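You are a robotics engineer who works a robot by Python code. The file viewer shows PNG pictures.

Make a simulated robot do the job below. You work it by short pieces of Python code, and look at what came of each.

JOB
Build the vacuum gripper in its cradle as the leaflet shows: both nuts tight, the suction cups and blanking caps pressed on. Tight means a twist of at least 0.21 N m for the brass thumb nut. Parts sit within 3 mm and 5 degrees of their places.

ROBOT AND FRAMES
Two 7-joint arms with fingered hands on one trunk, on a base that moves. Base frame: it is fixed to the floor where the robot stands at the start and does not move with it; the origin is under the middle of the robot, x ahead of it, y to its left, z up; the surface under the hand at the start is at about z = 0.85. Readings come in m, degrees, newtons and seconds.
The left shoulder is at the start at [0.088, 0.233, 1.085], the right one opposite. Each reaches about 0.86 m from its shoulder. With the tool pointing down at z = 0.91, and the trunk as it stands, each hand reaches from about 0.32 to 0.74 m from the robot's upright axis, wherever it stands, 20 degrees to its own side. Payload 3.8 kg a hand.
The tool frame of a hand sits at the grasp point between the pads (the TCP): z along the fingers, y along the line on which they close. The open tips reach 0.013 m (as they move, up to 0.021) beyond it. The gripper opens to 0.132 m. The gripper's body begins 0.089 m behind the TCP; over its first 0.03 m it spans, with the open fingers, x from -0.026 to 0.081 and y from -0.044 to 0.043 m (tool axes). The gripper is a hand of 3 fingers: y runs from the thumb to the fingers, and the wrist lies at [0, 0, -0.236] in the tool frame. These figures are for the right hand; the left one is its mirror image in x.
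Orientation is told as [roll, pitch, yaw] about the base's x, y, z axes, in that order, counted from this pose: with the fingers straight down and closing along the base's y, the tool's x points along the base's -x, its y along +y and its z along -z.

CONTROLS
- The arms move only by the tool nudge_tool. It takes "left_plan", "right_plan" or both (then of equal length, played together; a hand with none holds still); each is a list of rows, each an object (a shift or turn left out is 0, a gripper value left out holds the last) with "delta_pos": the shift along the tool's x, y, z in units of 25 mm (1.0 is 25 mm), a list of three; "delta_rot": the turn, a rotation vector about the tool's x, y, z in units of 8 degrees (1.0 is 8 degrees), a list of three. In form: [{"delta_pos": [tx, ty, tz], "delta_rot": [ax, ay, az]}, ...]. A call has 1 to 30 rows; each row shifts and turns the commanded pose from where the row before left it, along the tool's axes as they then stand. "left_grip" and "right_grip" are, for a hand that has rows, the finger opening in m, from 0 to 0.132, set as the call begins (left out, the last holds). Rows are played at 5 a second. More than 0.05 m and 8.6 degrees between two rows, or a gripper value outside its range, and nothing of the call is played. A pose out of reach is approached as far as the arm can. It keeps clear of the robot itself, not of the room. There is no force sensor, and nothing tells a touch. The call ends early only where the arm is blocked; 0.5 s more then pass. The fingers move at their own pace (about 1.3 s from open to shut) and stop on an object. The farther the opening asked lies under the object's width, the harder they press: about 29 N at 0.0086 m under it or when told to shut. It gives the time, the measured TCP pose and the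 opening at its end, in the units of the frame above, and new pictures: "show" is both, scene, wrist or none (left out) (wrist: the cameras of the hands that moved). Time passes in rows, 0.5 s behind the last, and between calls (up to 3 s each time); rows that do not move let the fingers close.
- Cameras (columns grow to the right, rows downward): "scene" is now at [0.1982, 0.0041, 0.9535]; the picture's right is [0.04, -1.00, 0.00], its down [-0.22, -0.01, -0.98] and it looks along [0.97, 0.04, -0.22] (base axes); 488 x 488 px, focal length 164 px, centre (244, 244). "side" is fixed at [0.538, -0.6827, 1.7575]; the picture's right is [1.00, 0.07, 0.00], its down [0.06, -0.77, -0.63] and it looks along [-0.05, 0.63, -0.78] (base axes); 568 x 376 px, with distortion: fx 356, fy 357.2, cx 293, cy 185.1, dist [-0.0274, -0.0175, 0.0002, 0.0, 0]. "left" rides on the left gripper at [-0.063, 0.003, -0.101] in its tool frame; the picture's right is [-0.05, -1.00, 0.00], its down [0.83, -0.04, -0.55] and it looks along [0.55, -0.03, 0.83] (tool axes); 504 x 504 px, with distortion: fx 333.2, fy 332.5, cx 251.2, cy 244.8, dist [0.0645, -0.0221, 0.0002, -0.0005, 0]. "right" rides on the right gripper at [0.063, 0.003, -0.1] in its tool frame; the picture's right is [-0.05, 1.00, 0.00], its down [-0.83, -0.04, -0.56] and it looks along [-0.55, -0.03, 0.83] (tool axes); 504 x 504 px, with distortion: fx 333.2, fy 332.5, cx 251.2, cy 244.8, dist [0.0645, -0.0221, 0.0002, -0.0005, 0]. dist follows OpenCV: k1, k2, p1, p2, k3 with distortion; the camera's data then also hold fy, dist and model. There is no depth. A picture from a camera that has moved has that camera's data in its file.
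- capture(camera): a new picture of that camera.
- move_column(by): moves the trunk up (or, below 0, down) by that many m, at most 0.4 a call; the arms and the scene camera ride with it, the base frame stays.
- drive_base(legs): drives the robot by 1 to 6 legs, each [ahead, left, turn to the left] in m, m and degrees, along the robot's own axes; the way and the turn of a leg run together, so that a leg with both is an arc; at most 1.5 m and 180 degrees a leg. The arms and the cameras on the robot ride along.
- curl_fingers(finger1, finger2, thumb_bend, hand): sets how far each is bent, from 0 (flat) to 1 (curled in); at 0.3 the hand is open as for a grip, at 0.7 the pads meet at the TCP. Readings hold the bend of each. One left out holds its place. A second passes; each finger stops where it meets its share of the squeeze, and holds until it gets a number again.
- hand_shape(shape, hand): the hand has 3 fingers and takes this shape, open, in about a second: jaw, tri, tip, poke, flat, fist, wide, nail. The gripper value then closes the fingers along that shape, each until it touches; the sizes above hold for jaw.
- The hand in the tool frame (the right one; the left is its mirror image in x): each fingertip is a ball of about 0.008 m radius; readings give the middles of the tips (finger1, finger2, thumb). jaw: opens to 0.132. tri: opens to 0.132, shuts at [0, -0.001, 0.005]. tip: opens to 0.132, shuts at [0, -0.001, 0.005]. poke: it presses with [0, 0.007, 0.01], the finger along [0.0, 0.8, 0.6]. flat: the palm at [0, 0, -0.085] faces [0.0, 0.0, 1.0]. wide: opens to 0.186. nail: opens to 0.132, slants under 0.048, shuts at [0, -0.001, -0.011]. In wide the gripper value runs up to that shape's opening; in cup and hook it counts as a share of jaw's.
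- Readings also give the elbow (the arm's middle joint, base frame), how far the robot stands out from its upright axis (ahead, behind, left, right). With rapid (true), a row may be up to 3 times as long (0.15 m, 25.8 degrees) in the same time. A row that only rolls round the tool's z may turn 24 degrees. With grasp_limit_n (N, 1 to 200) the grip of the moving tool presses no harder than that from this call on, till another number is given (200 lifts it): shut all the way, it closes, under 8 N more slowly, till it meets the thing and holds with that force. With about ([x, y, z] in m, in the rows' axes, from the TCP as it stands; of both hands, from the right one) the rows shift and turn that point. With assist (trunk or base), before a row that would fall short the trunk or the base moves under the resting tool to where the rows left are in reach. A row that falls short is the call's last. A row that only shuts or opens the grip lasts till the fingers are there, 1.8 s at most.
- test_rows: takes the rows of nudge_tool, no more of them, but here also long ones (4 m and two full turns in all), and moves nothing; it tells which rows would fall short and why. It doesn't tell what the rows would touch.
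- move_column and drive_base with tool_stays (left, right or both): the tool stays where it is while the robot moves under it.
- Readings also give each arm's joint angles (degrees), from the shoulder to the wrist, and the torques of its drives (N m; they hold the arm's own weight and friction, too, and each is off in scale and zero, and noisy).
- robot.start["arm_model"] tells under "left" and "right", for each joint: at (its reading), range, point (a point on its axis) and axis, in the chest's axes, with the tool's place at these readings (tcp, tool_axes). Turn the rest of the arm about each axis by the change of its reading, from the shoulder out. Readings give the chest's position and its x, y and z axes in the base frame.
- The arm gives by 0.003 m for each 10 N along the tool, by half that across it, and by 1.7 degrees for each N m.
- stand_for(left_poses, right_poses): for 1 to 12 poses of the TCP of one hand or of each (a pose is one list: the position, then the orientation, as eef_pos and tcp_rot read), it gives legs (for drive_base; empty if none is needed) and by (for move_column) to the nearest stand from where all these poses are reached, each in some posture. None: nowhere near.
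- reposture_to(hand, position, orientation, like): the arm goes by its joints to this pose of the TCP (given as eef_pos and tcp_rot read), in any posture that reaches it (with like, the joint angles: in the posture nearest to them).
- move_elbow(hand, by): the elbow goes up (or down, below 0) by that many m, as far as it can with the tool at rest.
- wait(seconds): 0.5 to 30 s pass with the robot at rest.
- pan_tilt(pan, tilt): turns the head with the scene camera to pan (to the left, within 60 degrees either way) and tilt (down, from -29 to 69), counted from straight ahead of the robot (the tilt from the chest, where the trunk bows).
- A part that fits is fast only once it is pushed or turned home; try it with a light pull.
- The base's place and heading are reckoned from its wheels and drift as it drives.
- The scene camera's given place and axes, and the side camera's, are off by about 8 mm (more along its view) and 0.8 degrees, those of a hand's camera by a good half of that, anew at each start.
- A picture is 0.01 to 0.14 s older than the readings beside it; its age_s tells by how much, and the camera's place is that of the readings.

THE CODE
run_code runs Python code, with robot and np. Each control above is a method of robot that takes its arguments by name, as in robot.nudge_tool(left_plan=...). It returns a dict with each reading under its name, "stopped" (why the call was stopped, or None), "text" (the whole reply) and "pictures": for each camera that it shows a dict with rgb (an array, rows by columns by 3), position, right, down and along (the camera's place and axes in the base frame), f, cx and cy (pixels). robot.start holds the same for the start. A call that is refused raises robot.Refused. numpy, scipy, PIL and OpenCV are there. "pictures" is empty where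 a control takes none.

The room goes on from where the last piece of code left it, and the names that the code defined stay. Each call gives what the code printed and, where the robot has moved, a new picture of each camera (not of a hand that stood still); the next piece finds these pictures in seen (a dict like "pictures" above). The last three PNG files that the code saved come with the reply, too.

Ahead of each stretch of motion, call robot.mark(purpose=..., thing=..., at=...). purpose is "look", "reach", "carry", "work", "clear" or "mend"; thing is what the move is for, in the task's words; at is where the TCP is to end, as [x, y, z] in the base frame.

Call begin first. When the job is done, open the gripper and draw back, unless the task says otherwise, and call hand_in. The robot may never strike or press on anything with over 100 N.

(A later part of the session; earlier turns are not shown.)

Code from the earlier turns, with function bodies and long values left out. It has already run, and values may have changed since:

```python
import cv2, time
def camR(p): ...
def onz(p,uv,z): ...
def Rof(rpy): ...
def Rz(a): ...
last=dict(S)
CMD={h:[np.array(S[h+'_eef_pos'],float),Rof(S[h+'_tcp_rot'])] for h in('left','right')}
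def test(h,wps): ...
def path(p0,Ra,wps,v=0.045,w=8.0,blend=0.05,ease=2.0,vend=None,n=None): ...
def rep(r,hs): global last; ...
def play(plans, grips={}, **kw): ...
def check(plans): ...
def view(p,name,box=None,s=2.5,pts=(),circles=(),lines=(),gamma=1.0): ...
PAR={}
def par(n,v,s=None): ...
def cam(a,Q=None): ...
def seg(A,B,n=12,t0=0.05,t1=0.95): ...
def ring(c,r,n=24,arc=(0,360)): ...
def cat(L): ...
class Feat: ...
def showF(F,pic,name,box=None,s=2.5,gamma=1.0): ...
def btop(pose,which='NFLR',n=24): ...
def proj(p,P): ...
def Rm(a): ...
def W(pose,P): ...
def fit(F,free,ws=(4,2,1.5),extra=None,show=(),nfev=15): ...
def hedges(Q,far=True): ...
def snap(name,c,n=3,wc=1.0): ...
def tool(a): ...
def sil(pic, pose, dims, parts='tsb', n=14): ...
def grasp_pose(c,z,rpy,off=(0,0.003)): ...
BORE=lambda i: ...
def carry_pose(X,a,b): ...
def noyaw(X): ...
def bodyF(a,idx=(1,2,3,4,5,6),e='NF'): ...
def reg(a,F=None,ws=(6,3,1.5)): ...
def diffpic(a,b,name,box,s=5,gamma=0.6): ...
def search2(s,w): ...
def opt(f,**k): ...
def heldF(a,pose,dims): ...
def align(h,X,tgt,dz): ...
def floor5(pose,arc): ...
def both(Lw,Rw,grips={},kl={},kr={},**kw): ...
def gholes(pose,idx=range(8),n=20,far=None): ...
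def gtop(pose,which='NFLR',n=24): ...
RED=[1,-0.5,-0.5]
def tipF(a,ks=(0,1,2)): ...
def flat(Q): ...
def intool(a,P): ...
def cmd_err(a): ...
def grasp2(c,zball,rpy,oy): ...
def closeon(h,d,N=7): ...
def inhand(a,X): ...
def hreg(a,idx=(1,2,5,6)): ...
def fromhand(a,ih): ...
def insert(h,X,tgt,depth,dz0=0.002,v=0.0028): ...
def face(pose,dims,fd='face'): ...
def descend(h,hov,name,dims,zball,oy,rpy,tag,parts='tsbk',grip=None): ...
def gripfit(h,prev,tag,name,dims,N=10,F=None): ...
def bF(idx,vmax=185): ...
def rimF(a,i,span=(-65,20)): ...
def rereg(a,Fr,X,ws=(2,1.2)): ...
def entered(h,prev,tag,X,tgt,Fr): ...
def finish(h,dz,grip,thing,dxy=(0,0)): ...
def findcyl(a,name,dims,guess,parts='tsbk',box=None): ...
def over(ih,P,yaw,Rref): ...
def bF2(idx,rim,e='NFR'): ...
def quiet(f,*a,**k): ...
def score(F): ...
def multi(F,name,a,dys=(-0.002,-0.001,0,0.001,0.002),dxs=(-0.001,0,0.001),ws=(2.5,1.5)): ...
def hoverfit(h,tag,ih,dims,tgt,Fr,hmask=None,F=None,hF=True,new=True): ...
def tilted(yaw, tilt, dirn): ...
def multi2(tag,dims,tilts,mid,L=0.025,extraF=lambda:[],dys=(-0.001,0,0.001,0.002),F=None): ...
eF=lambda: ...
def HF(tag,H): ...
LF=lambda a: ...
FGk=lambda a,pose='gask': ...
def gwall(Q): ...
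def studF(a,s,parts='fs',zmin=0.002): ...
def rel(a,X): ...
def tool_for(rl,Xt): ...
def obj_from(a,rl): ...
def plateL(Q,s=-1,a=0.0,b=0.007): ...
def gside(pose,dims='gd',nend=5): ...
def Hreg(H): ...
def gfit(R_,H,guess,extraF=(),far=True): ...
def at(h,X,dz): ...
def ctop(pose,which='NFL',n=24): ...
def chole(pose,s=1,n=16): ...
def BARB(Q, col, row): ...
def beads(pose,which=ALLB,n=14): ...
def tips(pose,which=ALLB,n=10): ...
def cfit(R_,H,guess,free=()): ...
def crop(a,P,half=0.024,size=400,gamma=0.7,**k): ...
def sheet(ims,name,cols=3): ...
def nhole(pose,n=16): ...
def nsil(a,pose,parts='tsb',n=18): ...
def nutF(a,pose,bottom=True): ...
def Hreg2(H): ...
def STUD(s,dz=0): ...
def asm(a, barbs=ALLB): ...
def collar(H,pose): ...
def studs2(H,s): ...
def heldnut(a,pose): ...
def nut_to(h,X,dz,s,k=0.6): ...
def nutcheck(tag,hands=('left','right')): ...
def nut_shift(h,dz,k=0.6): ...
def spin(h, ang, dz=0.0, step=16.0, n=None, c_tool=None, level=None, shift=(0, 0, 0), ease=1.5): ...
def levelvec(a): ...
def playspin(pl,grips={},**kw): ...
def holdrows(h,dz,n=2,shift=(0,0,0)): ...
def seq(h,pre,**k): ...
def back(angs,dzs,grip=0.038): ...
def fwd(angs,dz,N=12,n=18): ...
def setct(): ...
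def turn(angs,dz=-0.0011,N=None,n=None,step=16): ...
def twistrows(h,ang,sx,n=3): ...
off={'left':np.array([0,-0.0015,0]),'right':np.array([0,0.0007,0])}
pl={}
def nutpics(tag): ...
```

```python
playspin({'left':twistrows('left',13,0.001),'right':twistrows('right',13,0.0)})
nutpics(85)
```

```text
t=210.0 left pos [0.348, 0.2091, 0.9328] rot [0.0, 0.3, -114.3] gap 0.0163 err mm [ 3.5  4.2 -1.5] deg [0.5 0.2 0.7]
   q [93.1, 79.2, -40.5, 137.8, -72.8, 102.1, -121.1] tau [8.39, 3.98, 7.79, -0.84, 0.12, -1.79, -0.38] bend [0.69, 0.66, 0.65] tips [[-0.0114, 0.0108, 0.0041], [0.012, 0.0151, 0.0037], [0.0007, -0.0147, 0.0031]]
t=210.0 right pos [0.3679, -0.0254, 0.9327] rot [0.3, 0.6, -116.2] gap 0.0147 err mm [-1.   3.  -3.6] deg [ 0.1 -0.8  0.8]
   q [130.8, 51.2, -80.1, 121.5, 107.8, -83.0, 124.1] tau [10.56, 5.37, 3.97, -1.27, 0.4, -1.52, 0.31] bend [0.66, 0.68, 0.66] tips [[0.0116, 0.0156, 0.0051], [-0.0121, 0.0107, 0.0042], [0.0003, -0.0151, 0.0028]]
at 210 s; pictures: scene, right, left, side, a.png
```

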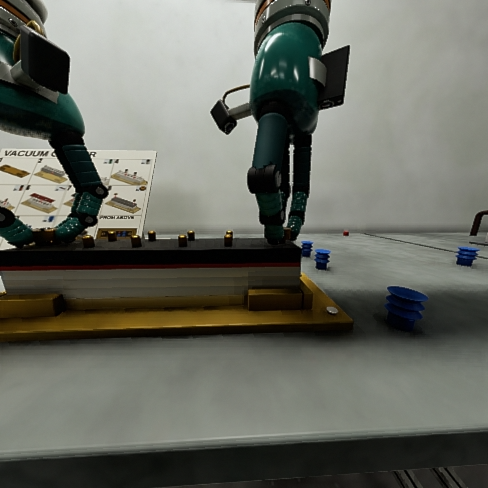

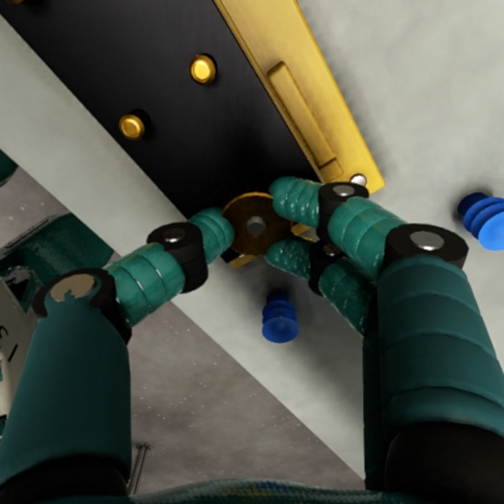

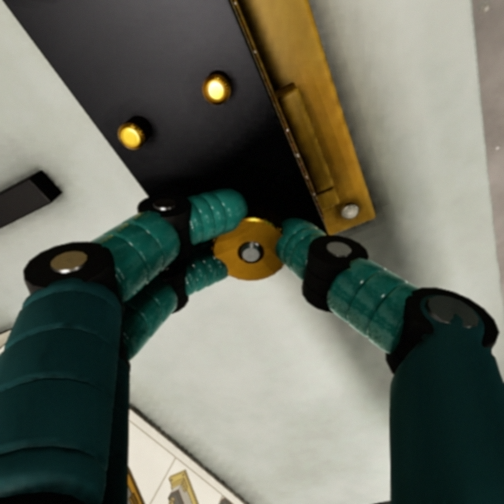

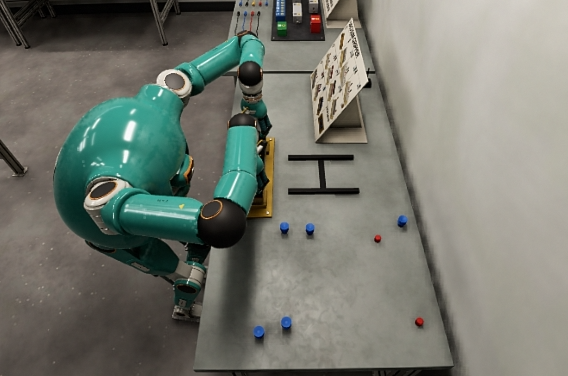

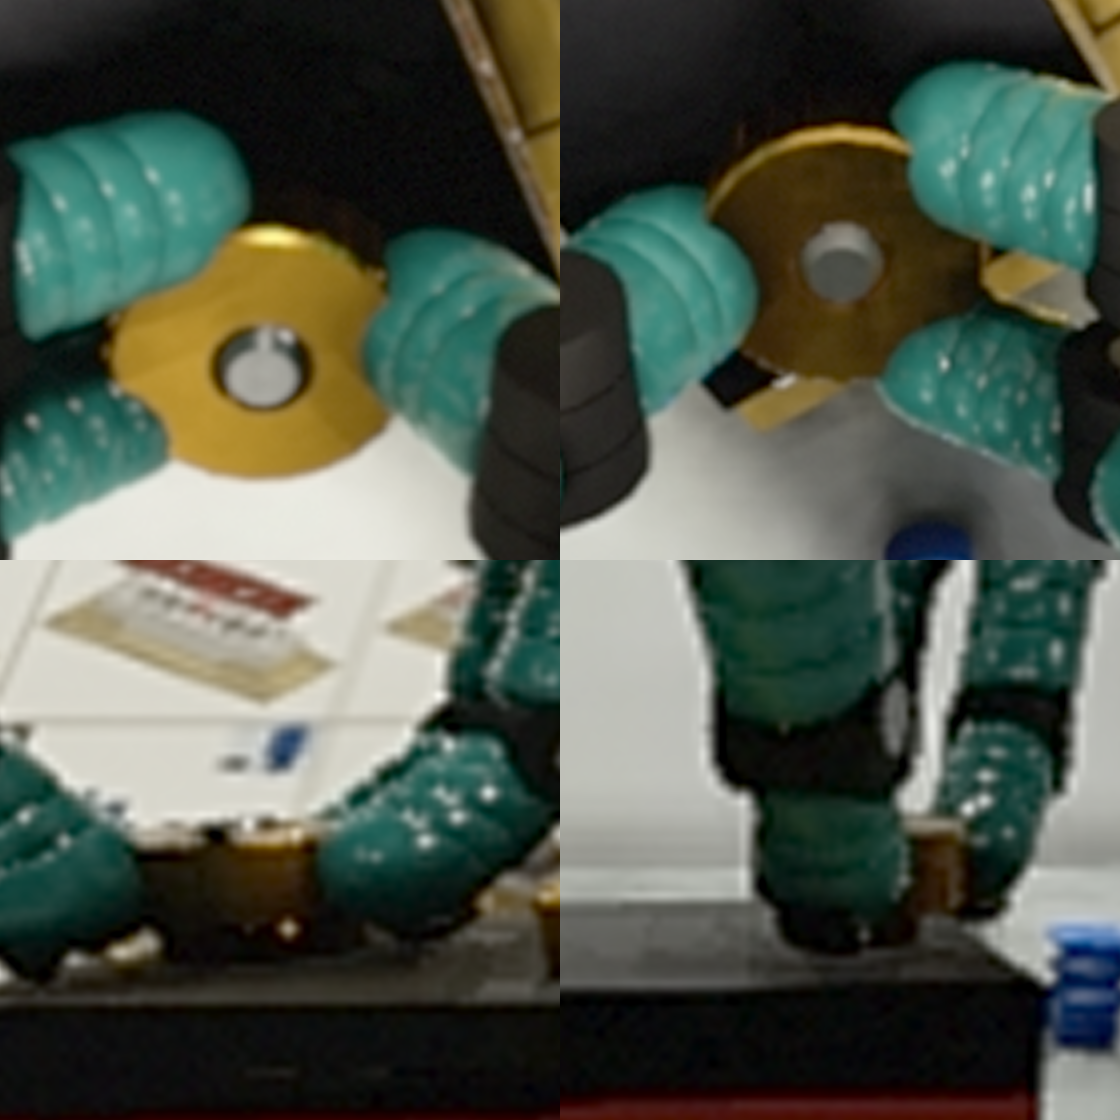

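```python
pl={}
for h,sx,wps in(('left',0.005,lambda p:[(p+[0,0,0.06],None),([0.31,0.33,1.03],[0,0,-50])]),('right',0.005,lambda p:[(p+[0,0,0.05],None),([0.375,-0.05,1.01],[0,0,-55])])):
    pre=holdrows(h,0.001,2,shift=CMD[h][1]@np.array([sx,0,0])); pl[h]=pre+path(*pre[-1],wps(pre[-1][0]),v=0.035,n=11,blend=0.04)
robot.mark(purpose='clear',thing='brass thumb nuts',at=[0.375,-0.05,1.01])
if check(pl): play(pl,{'left':0.04,'right':0.04})
snap('R86','right'); snap('L86','left'); snap('H86','scene'); snap('S86','side',6)
view(cam('S86'),'a.png',box=(20,60,320,376),s=3.5,gamma=0.6); view(cam('H86'),'b.png',box=(0,190,488,350),s=2.8,gamma=0.7)
print(last['text'])
```

```text
Traceback (most recent call last):
  File "code114", line 6, in <module>
    if check(pl): play(pl,{'left':0.04,'right':0.04})
                  ~~~~^^^^^^^^^^^^^^^^^^^^^^^^^^^^^^^
  File "code6", line 44, in play
    r=robot.nudge_tool(**args,**kw)
Refused: row 6 steps farther than a row can; nothing moved
at 210 s; pictures: scene, side
```

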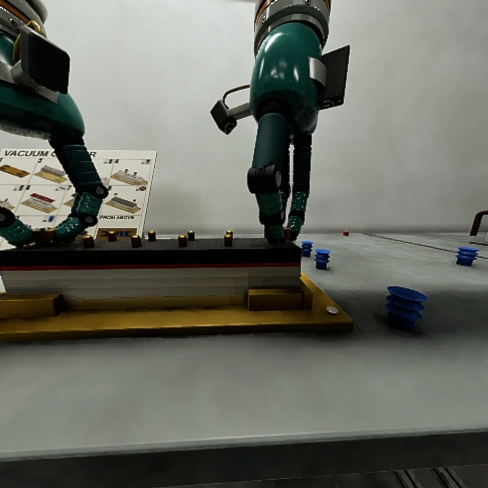

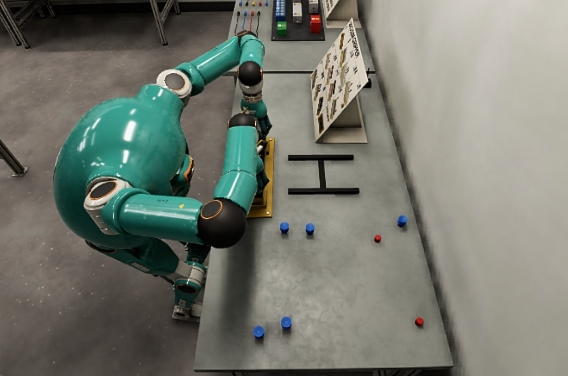

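```python
snap('S86','side',8)
view(cam('S86'),'a.png',box=(20,60,320,376),s=3.5,gamma=0.55)
sheet([view(cam(a),None,s=1.4,gamma=0.6) for a in('R68','R74','R77','L72','R79','L78')],'b.png',3)
print(last['text'])
def sf(P,yaws,z=(0.866,0.95)):
    poses=[[float(p[0]),float(p[1]),float(p[2] if len(p)>2 else z[0]),0,0,float(y)] for p,y in zip(P,yaws)]
    r=robot.stand_for(right_poses=poses); return r['text']
c1,c2,cD=PAR['lm_cap1'][:2],PAR['lm_cap2'][:2],PAR['lm_cupD'][:2]
b1=[0.346,0.16,0.945]; b4=[0.38,0.03,0.945]
for P in([c1,c2,cD],[c1,c2,cD,b1,b4],[c2],[cD],[c2,b1,b4],[cD,c1,b1,b4]):
    print(len(P),sf(P,[0]*len(P)))
```

```text
t: 210.0
left_eef_pos: [0.348, 0.2091, 0.9328]
left_tcp_rot: [0.0, 0.3, -114.3]
left_finger_gap: 0.0163
left_shape: jaw
left_bend: [0.69, 0.66, 0.65]
left_fingertips: [[-0.0114, 0.0108, 0.0041], [0.012, 0.0151, 0.0037], [0.0007, -0.0147, 0.0031]]
left_joint angles: [93.1, 79.2, -40.5, 137.8, -72.8, 102.1, -121.1]
left_joint torques: [8.39, 3.98, 7.79, -0.84, 0.12, -1.79, -0.38]
left_elbow: [0.2859, 0.4926, 1.0994]
right_eef_pos: [0.3679, -0.0254, 0.9327]
right_tcp_rot: [0.3, 0.6, -116.2]
right_finger_gap: 0.0147
right_shape: jaw
right_bend: [0.66, 0.68, 0.66]
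right_fingertips: [[0.0116, 0.0156, 0.0051], [-0.0121, 0.0107, 0.0042], [0.0003, -0.0151, 0.0028]]
right_joint angles: [130.8, 51.2, -80.1, 121.5, 107.8, -83.0, 124.1]
right_joint torques: [10.56, 5.37, 3.97, -1.27, 0.4, -1.52, 0.31]
right_elbow: [0.3788, -0.3257, 1.1947]
left joints allow a turn about the tool's z of: [50.0, -300.0]
right joints allow a turn about the tool's z of: [50.0, -300.0]
trunk travel left (down, up): [-0.375, 0.106]
robot x, y, heading: [0.0016, -0.0006, 0.1]
stands out: [0.449, 0.28, 0.561, 0.382]
chest position: [0.0416, 0.0024, 1.0738]
chest axes: [[0.8928, -0.0006, -0.4505], [0.0, 1.0, -0.0014], [0.4505, 0.0012, 0.8928]]
head pan, tilt: [2.2, 12.7]
3 legs: [[0.15, -0.15, 0.0], [0.0, 0.0, 60.0]]
by: 0.1
5 legs: [[0.15, -0.15, 0.0], [0.0, 0.0, 60.0]]
by: 0.1
1 legs: [[0.15, -0.15, 0.0], [0.0, 0.0, 60.0]]
by: 0.1
1 legs: [[0.075, 0.0, 0.0], [0.0, 0.0, 60.0]]
by: 0.0
3 legs: [[0.15, -0.15, 0.0], [0.0, 0.0, 60.0]]
by: 0.1
4 legs: [[0.075, 0.0, 0.0], [0.0, 0.0, 30.0]]
by: 0.0
at 210 s; pictures: scene, side, a.png
```

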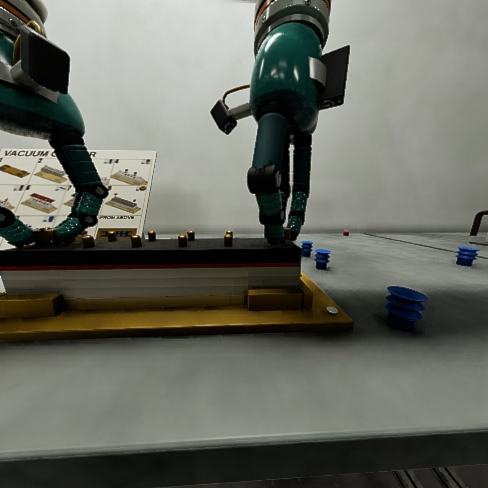

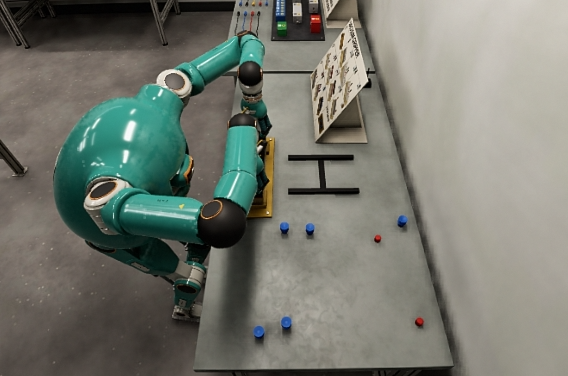

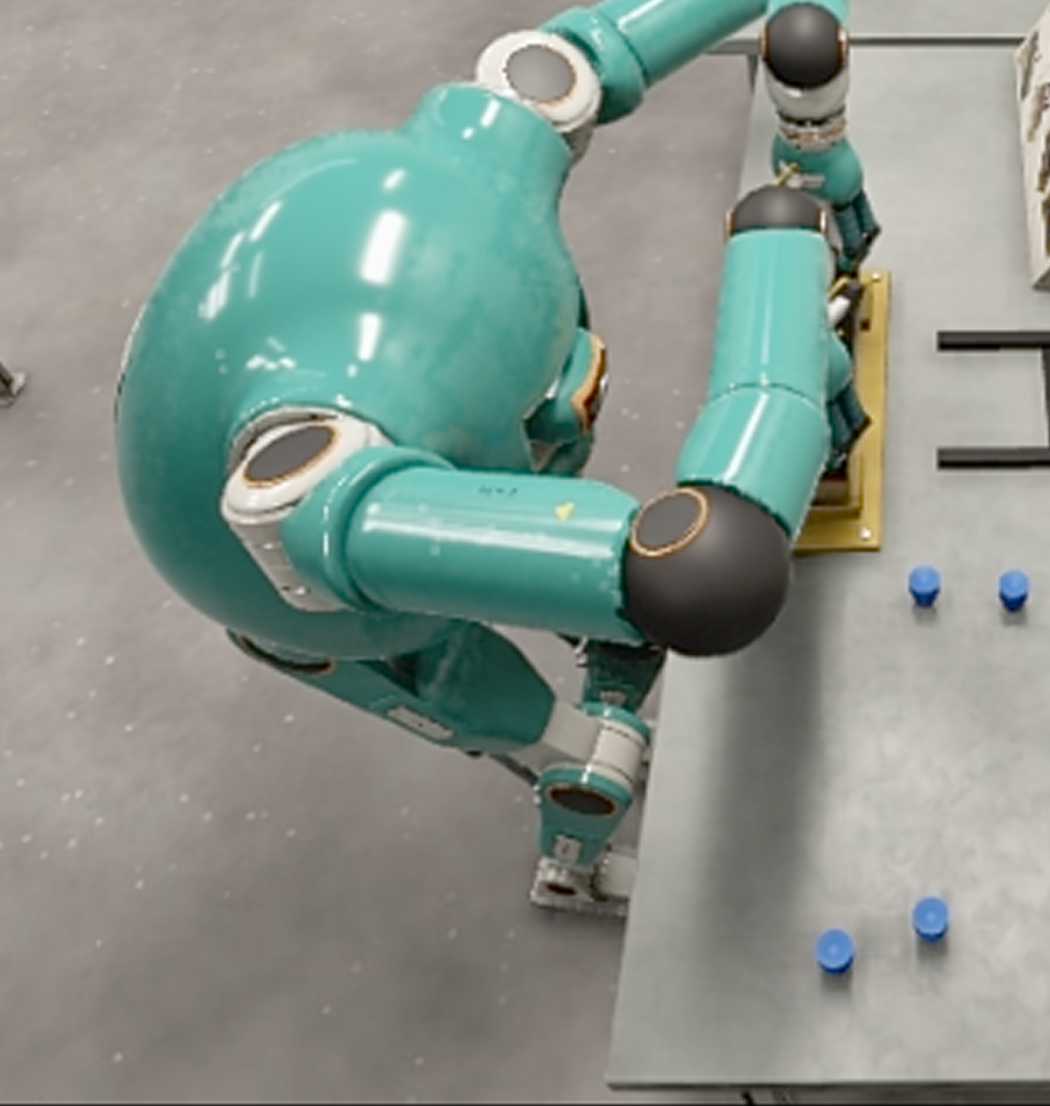

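```python
def eq(st,P,yaw): 
    d=Rz(-st[2])@(np.array(P)-[st[0],st[1],0]); return (d,[0,0,yaw-st[2]])
Sc=cam('S86'); cE=onz(Sc,(258.5,331.0),0.88); cF=onz(Sc,(286,322),0.88); print(cE,cF,[ (k,PAR[k]) for k in PAR if k.startswith(('lm_cup','lm_cap'))])
def BW(col,row,dz=0): return W(PAR['cs'],BARB(PAR,col,row)+[0,0,dz])
for st in[(0.04,-0.17,58),(0.05,-0.13,48)]:
    print(st)
    for nm,P in dict(c1=PAR['lm_cap1'],c2=PAR['lm_cap2'],D=PAR['lm_cupD'],C=PAR['lm_cupC'],B=PAR['lm_cupB'],E=cE,F=cF).items():
        w=[([0.375,-0.05,1.0],[0,0,-80]),eq(st,[0.6,-0.125,0.98],5),eq(st,[P[0],P[1],0.96],5),eq(st,[P[0],P[1],0.864],5),eq(st,[P[0],P[1],0.96],5),eq(st,[0.55,-0.05,0.98],5),eq(st,BW(2,'N',0.04),5),eq(st,BW(2,'N',0.012),5),eq(st,BW(4,'N',0.03),5),eq(st,BW(1,'N',0.03),5)]
        print(' ',nm,test('right',w).split('\n')[0][:230])
```

```text
[ 0.4393 -0.4234  0.88  ] [ 0.5036 -0.3968  0.88  ] [('lm_cupA', array([ 0.3303, -0.1323,  0.8818])), ('lm_cupB', array([ 0.4738, -0.1203,  0.8819])), ('lm_cupC', array([ 0.5486, -0.1189,  0.8821])), ('lm_cupD', array([ 0.8222, -0.0705,  0.8838])), ('lm_cap1', array([ 0.7475, -0.1287,  0.8671])), ('lm_cap2', array([ 0.8354, -0.3638,  0.8648]))]
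(0.04, -0.17, 58)
  c1 every row is in reach
  c2 every row is in reach
  D every row is in reach
  C every row is in reach
  B right hand would fall short: row 4, 5, 7, 8, 10 (row 4: joint 2, 4 at its end (1 is at the shoulder); short by 0.097 m and 0.0 degrees; another posture of the arm reaches the last pose; with assist the robot looks for a place from
  E right hand would fall short: row 3, 4, 5, 6 (row 3: joint 2 at its end (1 is at the shoulder); short by 0.236 m and 0.0 degrees; another posture of the arm reaches the last pose; with assist the robot looks for a place from which 
  F right hand would fall short: row 3, 4, 5, 6 (row 3: joint 2 at its end (1 is at the shoulder); short by 0.186 m and 0.0 degrees; another posture of the arm reaches the last pose; with assist the robot looks for a place from which 
(0.05, -0.13, 48)
  c1 every row is in reach
  c2 every row is in reach
  D every row is in reach
  C every row is in reach
  B right hand would fall short: row 4, 5, 7, 8, 9, 10 (row 4: joint 2, 4 at its end (1 is at the shoulder); short by 0.08 m and 0.0 degrees; another posture of the arm reaches the last pose; with assist the robot looks for a place fr
  E right hand would fall short: row 3, 4, 5, 6 (row 3: joint 2 at its end (1 is at the shoulder); short by 0.19 m and 0.0 degrees; another posture of the arm reaches the last pose; with assist the robot looks for a place from which t
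  F right hand would fall short: row 3, 4, 5, 6 (row 3: joint 2 at its end (1 is at the shoulder); short by 0.139 m and 0.0 degrees; another posture of the arm reaches the last pose; with assist the robot looks for a place from which
at 210 s; pictures: scene, side
```

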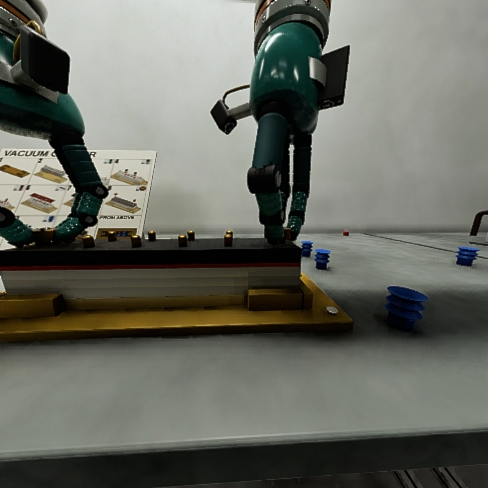

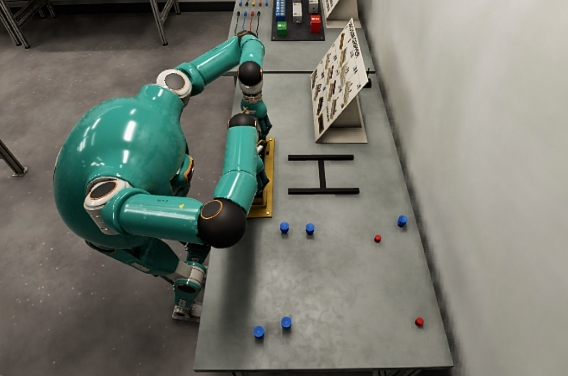

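```python
print('table far edge',onz(Sc,[(452,366),(415,220),(378,80)],0.85),'near edge',onz(Sc,[(194,368),(211,260),(237,76)],0.85))
for st in[(0.025,-0.155,56),(0.055,-0.185,60),(0.025,-0.185,60),(0.055,-0.155,60),(0.04,-0.17,54)]:
    print(st)
    for nm,P in dict(c2=PAR['lm_cap2'],D=PAR['lm_cupD'],C=PAR['lm_cupC']).items():
        w=[([0.375,-0.05,1.0],[0,0,-80]),eq(st,[0.6,-0.125,0.98],5),eq(st,[P[0],P[1],0.96],5),eq(st,[P[0],P[1],0.864],5),eq(st,[P[0],P[1],0.96],5),eq(st,[0.55,-0.05,0.98],5),eq(st,BW(2,'N',0.04),5),eq(st,BW(2,'N',0.012),5),eq(st,BW(4,'N',0.03),5),eq(st,BW(1,'N',0.03),5)]
        print(' ',nm,test('right',w).split('\n')[0][:150])
sheet([crop(a,P,half=0.025,size=300) for P in(PAR['lm_cap1']-[0,0,0.007],PAR['lm_cap2']-[0,0,0.007],PAR['lm_cupA']-[0,0,0.015]) for a in('S86','H65')]+[crop(a,PAR['lm_cupA']-[0,0,0.015],half=0.025,size=300) for a in('R68','R83','R85')],'a.png',3)
```

```text
table far edge [[ 0.9056 -0.4622  0.85  ]
 [ 0.8726 -0.0485  0.85  ]
 [ 0.8141  0.6824  0.85  ]] near edge [[ 0.296  -0.5116  0.85  ]
 [ 0.2755 -0.2317  0.85  ]
 [ 0.1923  0.6584  0.85  ]]
(0.025, -0.155, 56)
  c2 every row is in reach
  D every row is in reach
  C every row is in reach
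(0.055, -0.185, 60)
  c2 every row is in reach
  D every row is in reach
  C every row is in reach
(0.025, -0.185, 60)
  c2 every row is in reach
  D every row is in reach
  C every row is in reach
(0.055, -0.155, 60)
  c2 every row is in reach
  D every row is in reach
  C every row is in reach
(0.04, -0.17, 54)
  c2 every row is in reach
  D every row is in reach
  C every row is in reach
at 210 s; pictures: scene, side, a.png
```

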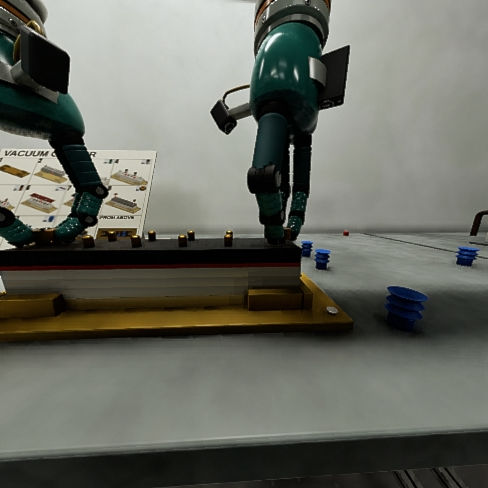

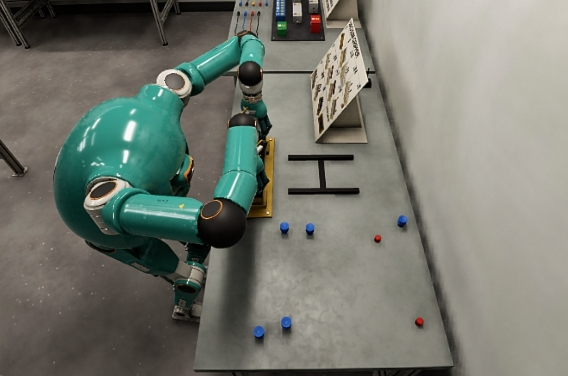

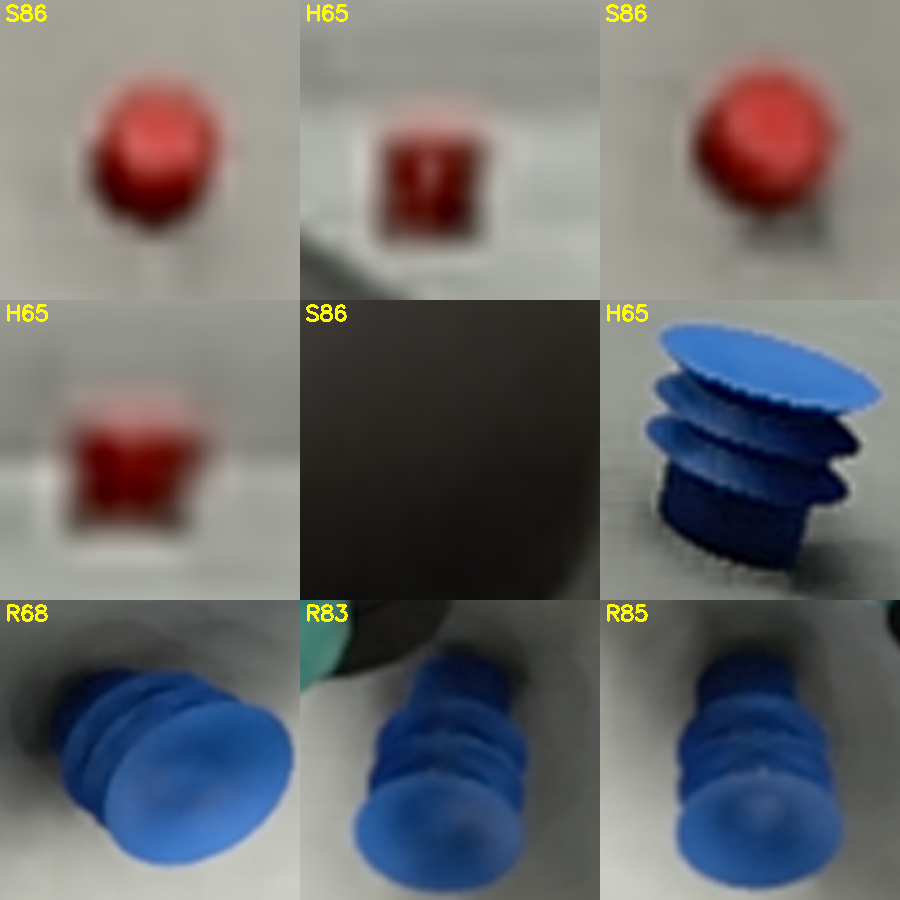

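```python
pl={}
for h,sx,wps in(('left',0.005,lambda p:[(p+[0,0,0.06],None),([0.31,0.31,1.02],None)]),('right',0.005,lambda p:[(p+[0,0,0.05],None),([0.44,-0.05,1.0],[0,0,-85]),([0.66,-0.125,0.96],[0,0,5])])):
    pre=holdrows(h,0.001,2,shift=CMD[h][1]@np.array([sx,0,0])); pl[h]=pre+path(*pre[-1],wps(pre[-1][0]),v=0.03,w=8.2,blend=0.04)
print({h:len(v) for h,v in pl.items()})
robot.mark(purpose='clear',thing='brass thumb nuts',at=[0.66,-0.125,0.96])
if check(pl): play(pl,{'left':0.04,'right':0.04})
snap('R86','right'); snap('L86','left'); snap('H86','scene'); snap('S86','side',6)
view(cam('H86'),'b.png',box=(0,190,488,350),s=2.8,gamma=0.7)
```

```text
{'left': 10, 'right': 21}
t=214.7 left pos [0.3145, 0.3096, 1.0185] rot [0.3, 0.2, -114.8] gap 0.0411 err mm [ 4.5 -0.4 -1.5] deg [ 0.3 -0.   0.2]
   q [91.9, 111.1, -32.1, 133.9, -54.6, 100.0, -148.5] tau [3.61, 5.34, 5.77, -2.13, 0.03, -0.13, -0.07] bend [0.58, 0.58, 0.57] tips [[-0.0119, 0.0274, 0.0049], [0.0117, 0.0283, 0.0049], [0.0004, -0.029, 0.0037]]
t=214.7 right pos [0.6589, -0.1246, 0.9592] rot [0.0, -0.7, 5.0] gap 0.0409 err mm [-1.1  0.4 -0.8] deg [ 0.1 -0.7  0. ]
   q [122.1, 39.9, -73.1, 49.1, 94.4, -99.1, -58.4] tau [17.96, 5.32, 4.83, 0.13, -0.17, 0.17, 0.02] bend [0.58, 0.58, 0.57] tips [[0.0116, 0.0286, 0.0048], [-0.0125, 0.028, 0.0053], [0.0003, -0.0289, 0.0042]]
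at 215 s; pictures: scene, right, left, side, b.png
```

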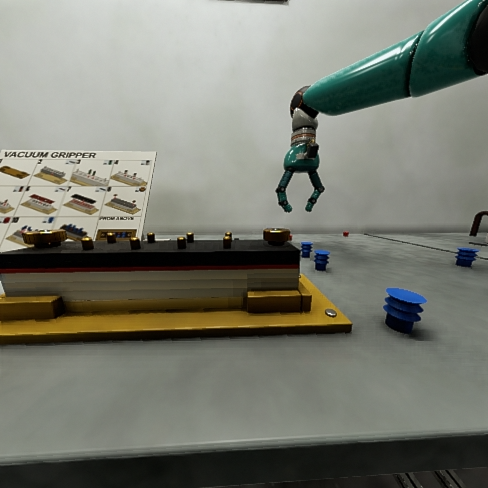

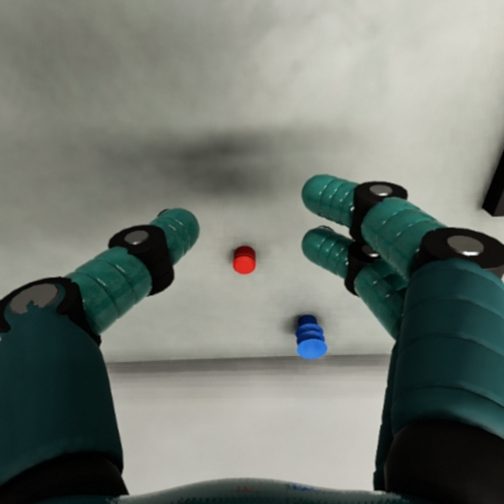

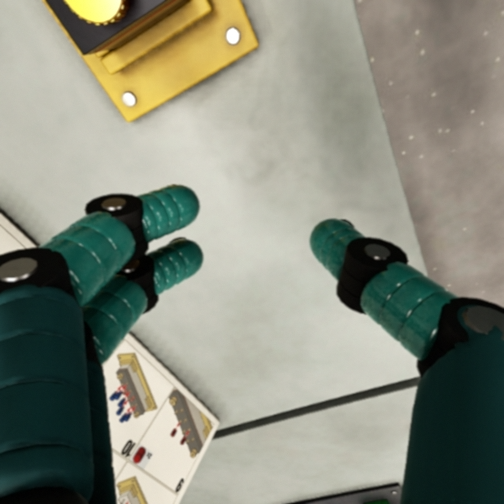

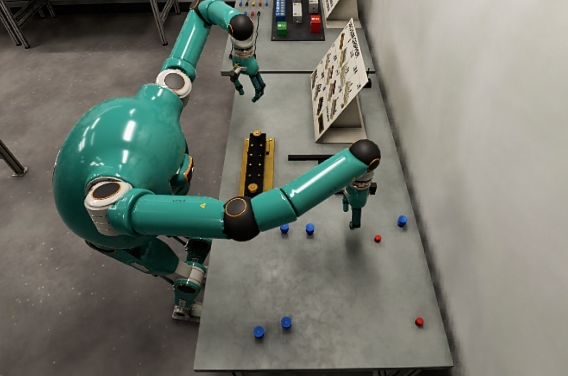

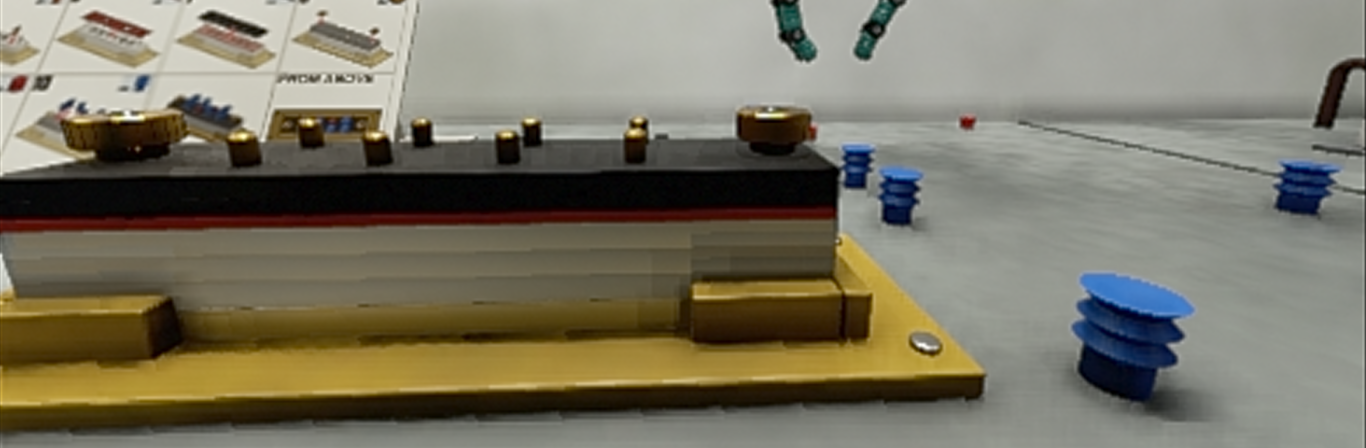

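```python
th=np.radians(58); d=np.array([0.038,-0.17,0]); al=(th/2)/np.sin(th/2)*(Rz(-29)@d); print(al)
robot.mark(purpose='reach',thing='red blanking cap',at=[0.7475,-0.1287,0.865])
r=robot.drive_base(legs=[[float(al[0]),float(al[1]),58.0]],tool_stays='right')
print(r['text'])
```

```text
[-0.0513 -0.1745  0.    ]
t: 223.4
left_eef_pos: [-0.0614, 0.2605, 1.0178]
left_tcp_rot: [0.2, 0.2, -56.4]
left_finger_gap: 0.0411
left_shape: jaw
left_bend: [0.58, 0.58, 0.57]
left_fingertips: [[-0.0119, 0.0274, 0.0049], [0.0117, 0.0283, 0.0049], [0.0004, -0.029, 0.0037]]
left_joint angles: [92.2, 111.3, -31.8, 133.7, -54.3, 100.3, -148.5]
left_joint torques: [3.85, 4.84, 5.43, -2.46, 0.04, -0.04, -0.02]
left_elbow: [-0.3496, 0.224, 1.1843]
right_eef_pos: [0.6584, -0.1213, 0.9596]
right_tcp_rot: [0.0, -0.7, 5.7]
right_finger_gap: 0.0409
right_shape: jaw
right_bend: [0.58, 0.58, 0.57]
right_fingertips: [[0.0116, 0.0286, 0.0048], [-0.0125, 0.028, 0.0053], [0.0003, -0.0289, 0.0042]]
right_joint angles: [104.8, 123.7, -74.1, 110.9, 109.2, -90.2, -24.1]
right_joint torques: [3.17, 4.27, 6.39, -1.23, -0.04, 0.04, 0.01]
right_elbow: [0.5371, -0.3991, 1.18]
trunk travel left (down, up): [-0.375, 0.107]
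robot x, y, heading: [0.0391, -0.1713, 58.6]
stands out: [0.43, 0.28, 0.611, 0.61]
chest position: [0.0609, -0.1351, 1.0738]
chest axes: [[0.4676, 0.7603, -0.4509], [-0.8518, 0.5239, 0.0], [0.2362, 0.3841, 0.8926]]
head pan, tilt: [2.2, 12.7]
at 223 s; pictures: scene, right, left, side
```

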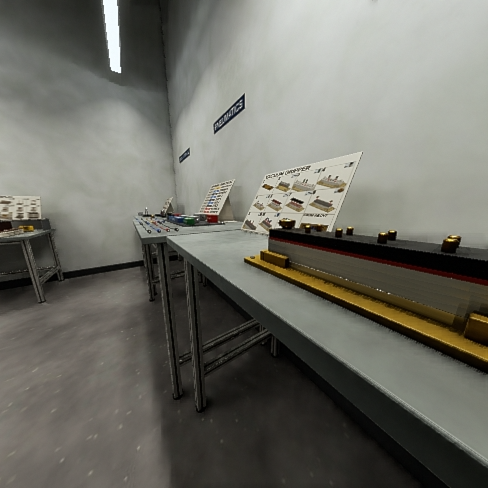

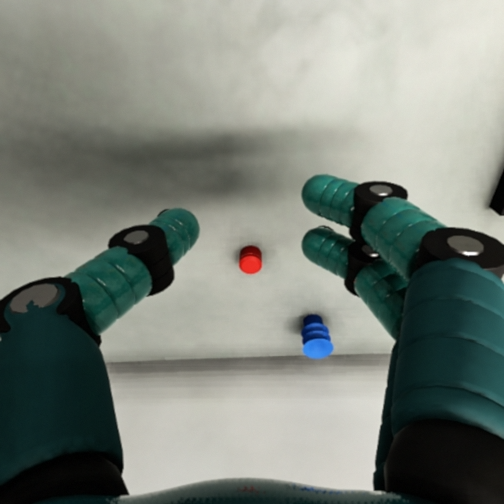

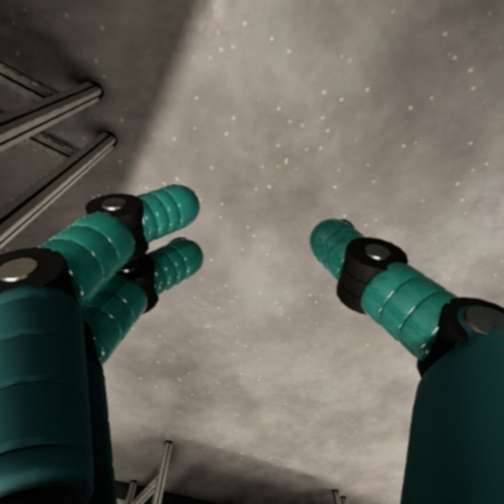

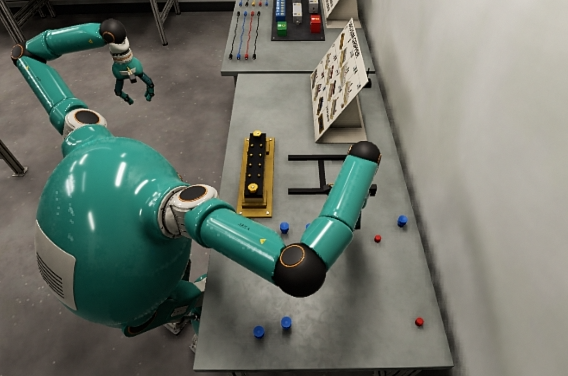

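```python
robot.mark(purpose='look',thing='vacuum gripper',at=[0.6584,-0.1213,0.9596])
r=robot.pan_tilt(pan=-42,tilt=13)
def recmd(r):
    for h in('left','right'): CMD[h]=[np.array(r[h+'_eef_pos']),Rof(r[h+'_tcp_rot'])]
    rep(r,['right'])
recmd(r)
snap('H87','scene'); snap('R87','right',wc=0.0)
p=cam('H87'); print(p['position'],p['along'],p['right'])
Fh=[Feat('H87',lambda Q:hedges(Q,False)),Feat('H87',btop('body','N'),chan=RED),Feat('H87',btop('body','v')),Feat('H87',ctop('cs','NFRLvu',40))]
for f in Fh: f.search(3)
showF(Fh,'H87','a.png',box=(100,170,488,380),s=3.2,gamma=0.7)
```

```text
t=225.0 right pos [0.6582, -0.1214, 0.9598] rot [0.0, -0.7, 5.7] gap 0.0409 err mm [0. 0. 0.] deg [0. 0. 0.]
   q [104.8, 123.7, -74.1, 110.9, 109.2, -90.2, -24.1] tau [3.12, 3.68, 6.32, -1.81, -0.09, 0.06, -0.02] bend [0.58, 0.58, 0.57] tips [[0.0116, 0.0286, 0.0048], [-0.0125, 0.028, 0.0053], [0.0003, -0.0289, 0.0042]]
[ 0.1852 -0.0633  0.954 ] [ 0.9338  0.2783 -0.225 ] [ 0.2852 -0.9585 -0.002 ]
at 225 s; pictures: scene, side, a.png
```

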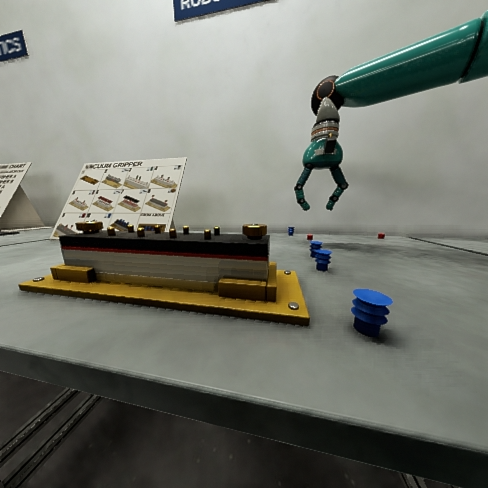

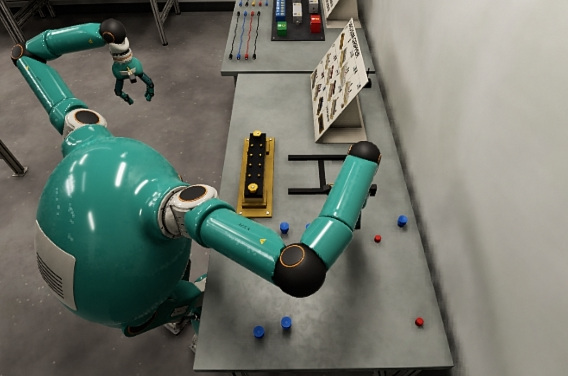

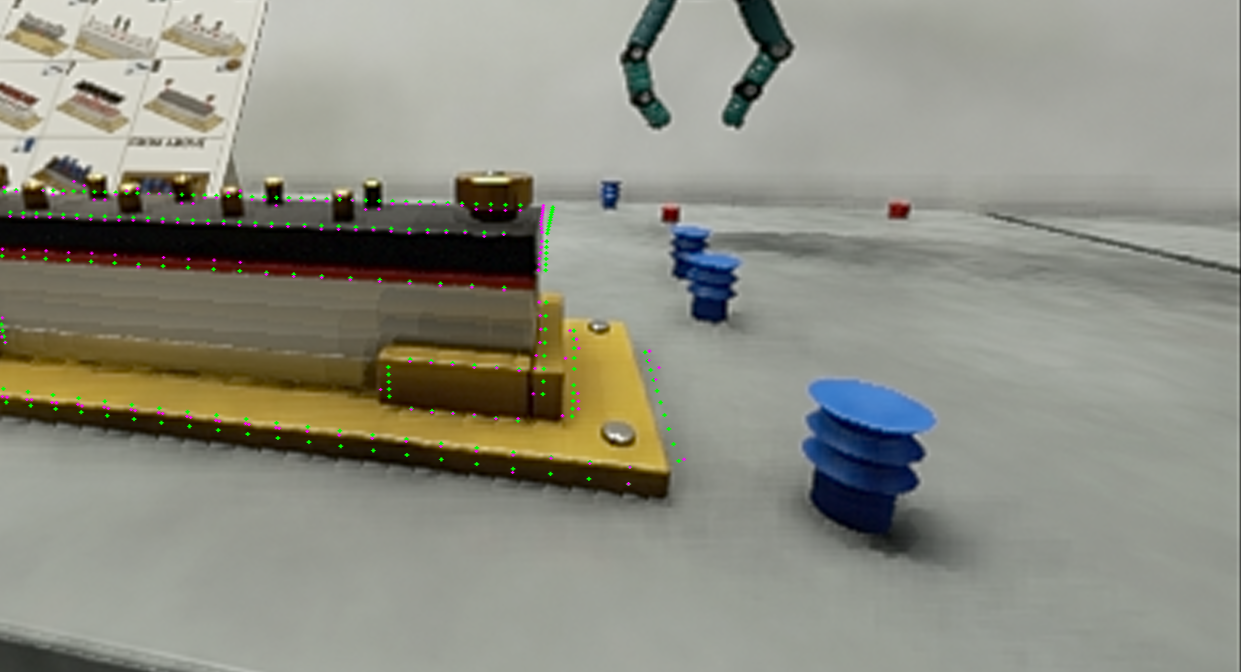

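```python
Fh86=Hreg2('H86')+[Feat('H86',ctop('cs','NFRv',40))]; fit(Fh86,['E_H86'],ws=(3,1.5),show=True)
A=np.array([0.3303,-0.1323,0.866])
sheet([crop('H86',A,0.028,500),crop('H87',A,0.028,500),crop('R86',PAR['lm_cap1']-[0,0,0.008],0.02,500),crop('R86',PAR['lm_cupD']-[0,0,0.016],0.028,500)],'a.png',2)
```

```text
E_H86 [-0.47 -0.2  -0.37  0.02 -0.01 -0.05] sd [0.25 0.2  0.17 0.07 0.06 0.03]
{'H86': (206, 0.28)}
at 225 s; pictures: a.png
```

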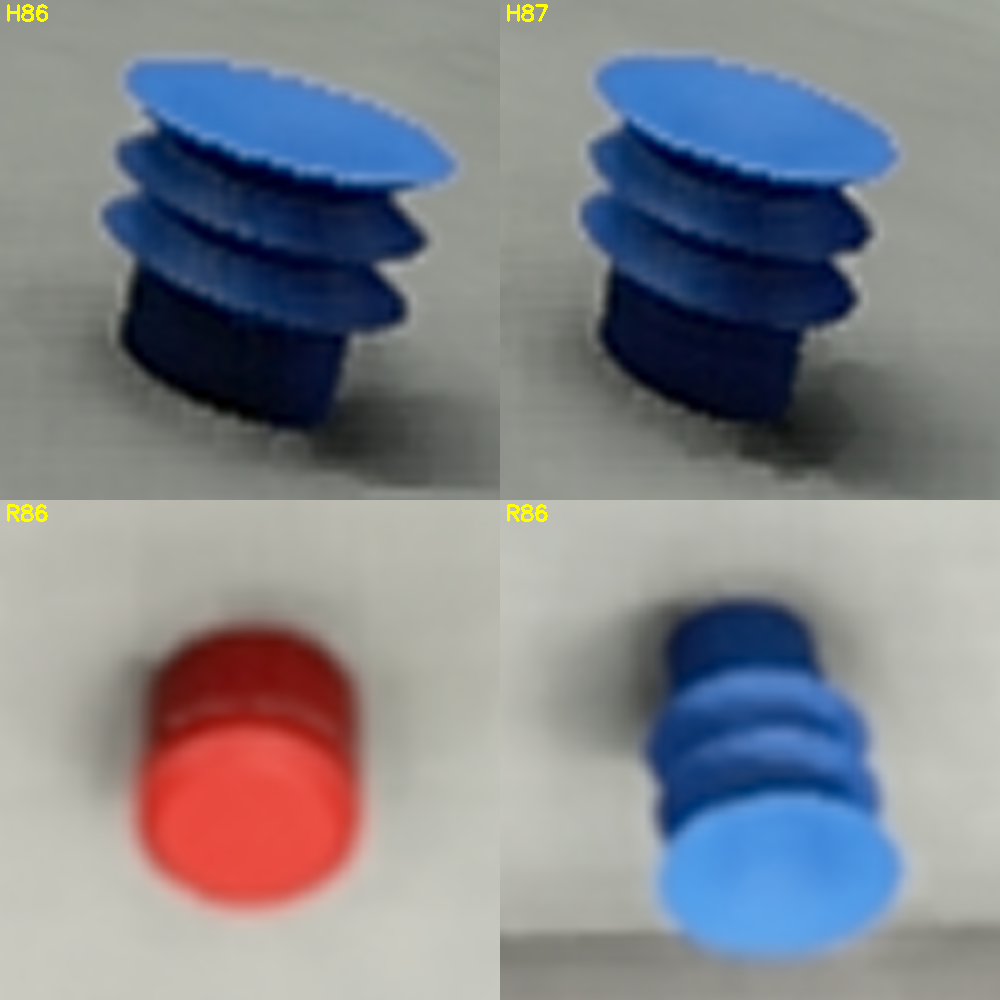

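```python
BLUE=[-1,0,1]
par('cu',[0.0088,0.0124,0.014,0.0124,0.022,0.013,0.032],[.002]*7)  # r foot, r1,z1, r2,z2, r lip, z lip
def cupfn(a,pose,parts='lbs12',n=20):
    C=cam(a)['position']
    def fn(Q):
        X=Q[pose]; r0,r1,z1,r2,z2,r3,z3=Q['cu']; c=Rm(X[3:]).T@(C-X[:3]); a0=np.degrees(np.arctan2(c[1],c[0])); L=[]
        if 'l' in parts: L.append(ring([0,0,z3],r3,n+8))
        if 't' in parts: L.append(ring([0,0,z3],r3,n,(a0+80,a0+290)))
        if '1' in parts: L.append(ring([0,0,z1],r1,n//2+4,(a0-85,a0+97)))
        if '2' in parts: L.append(ring([0,0,z2],r2,n//2+4,(a0-85,a0+97)))
        if 'b' in parts: L.append(ring([0,0,0],r0,n//2,(a0-70,a0+84)))
        if 's' in parts:
            for s in(1,-1):
                u=np.array([np.cos(np.radians(a0+s*87)),np.sin(np.radians(a0+s*87)),0])*r0; L.append(seg(u+[0,0,0.0005],u+[0,0,0.006 if c[2]<0.8*np.hypot(c[0],c[1]) else 0.003],5))
        return tuple(W(X,x) for x in cat(L))
    return fn
def cupF(a,pose,parts='lbs12',**k): return opt(Feat(a,cupfn(a,pose,parts)),**k)
par('uA',[0.3303,-0.1323,0.8505,0,0,0],[.01,.01,.002,1e-5,1e-5,1e-5])
for a in('R83','R85','R79'): quiet(fit,asm(a),['E_'+a],ws=(6,3,1.5))
FA=[cupF('H86','uA'),cupF('R68','uA','l'),cupF('R83','uA','lb'),cupF('R85','uA','lb'),cupF('R79','uA','lb')]
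fit(FA,['uA','cu'],ws=(3,2,1.5,1.2),show=True)
def cropF(F,a,P,half=0.028,size=400,gamma=0.7):
    p=cam(a); uv=proj(p,P); d=((np.array(P)-p['position'])@camR(p))[2]; hw=max(6,int(half*p['f']/d)); u=np.round(uv).astype(int)
    im=cv2.resize(showF(F,a,None,(u[0]-hw,u[1]-hw,u[0]+hw,u[1]+hw),size/(2*hw),gamma=gamma),(size,size)); cv2.putText(im,a,(5,20),0,0.7,(255,255,0),2); return im
par('cp',[0.0088,0.017,0.0083,0.016],[.002,.003,.002,.003])
par('k1',[0.7475,-0.1287,0.8505,0,0,0],[.01,.01,.001,1e-5,1e-5,1e-5]); par('uD',[0.8222,-0.0705,0.8505,0,0,0],[.01,.01,.001,1e-5,1e-5,1e-5])
Fk=[Feat('R86',sil('R86','k1','cp','tsbk',16)),cupF('R86','uD','lbs')]
fit(Fk,['k1','cp','uD'],ws=(3,2,1.5),show=True)
sheet([cropF(FA,a,PAR['uA'][:3]+[0,0,0.016]) for a in('H86','R68','R83','R85')]+[cropF(Fk,'R86',PAR['k1'][:3]+[0,0,0.008],0.02),cropF(Fk,'R86',PAR['uD'][:3]+[0,0,0.016])],'a.png',3)
```

```text
uA [ 330.74 -132.06  850.55   -0.      0.     -0.  ] sd [0.05 0.06 0.19 0.   0.   0.  ]
cu [ 8.86 12.21 14.58 12.15 22.65 12.89 31.72] sd [0.1  0.2  0.29 0.2  0.28 0.04 0.19]
numpy/_core/fromnumeric.py:3860: RuntimeWarning: Mean of empty slice.
  return _methods._mean(a, axis=axis, dtype=dtype,
numpy/_core/_methods.py:144: RuntimeWarning: invalid value encountered in scalar divide
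  ret = ret.dtype.type(ret / rcount)
{'H86': (76, 0.12), 'R68': (27, 0.33), 'R83': (36, 0.4), 'R85': (35, 0.39), 'R79': (0, nan)}
k1 [ 750.15 -128.84  850.49   -0.     -0.      0.  ] sd [0.76 0.07 1.   0.   0.   0.  ]
cp [ 8.8  14.    8.86 14.24] sd [0.1  0.49 0.22 0.5 ]
uD [825.23 -69.05 850.5    0.    -0.     0.  ] sd [0.83 0.23 0.7  0.   0.   0.  ]
{'R86': (115, 0.09)}
at 225 s; pictures: a.png
```

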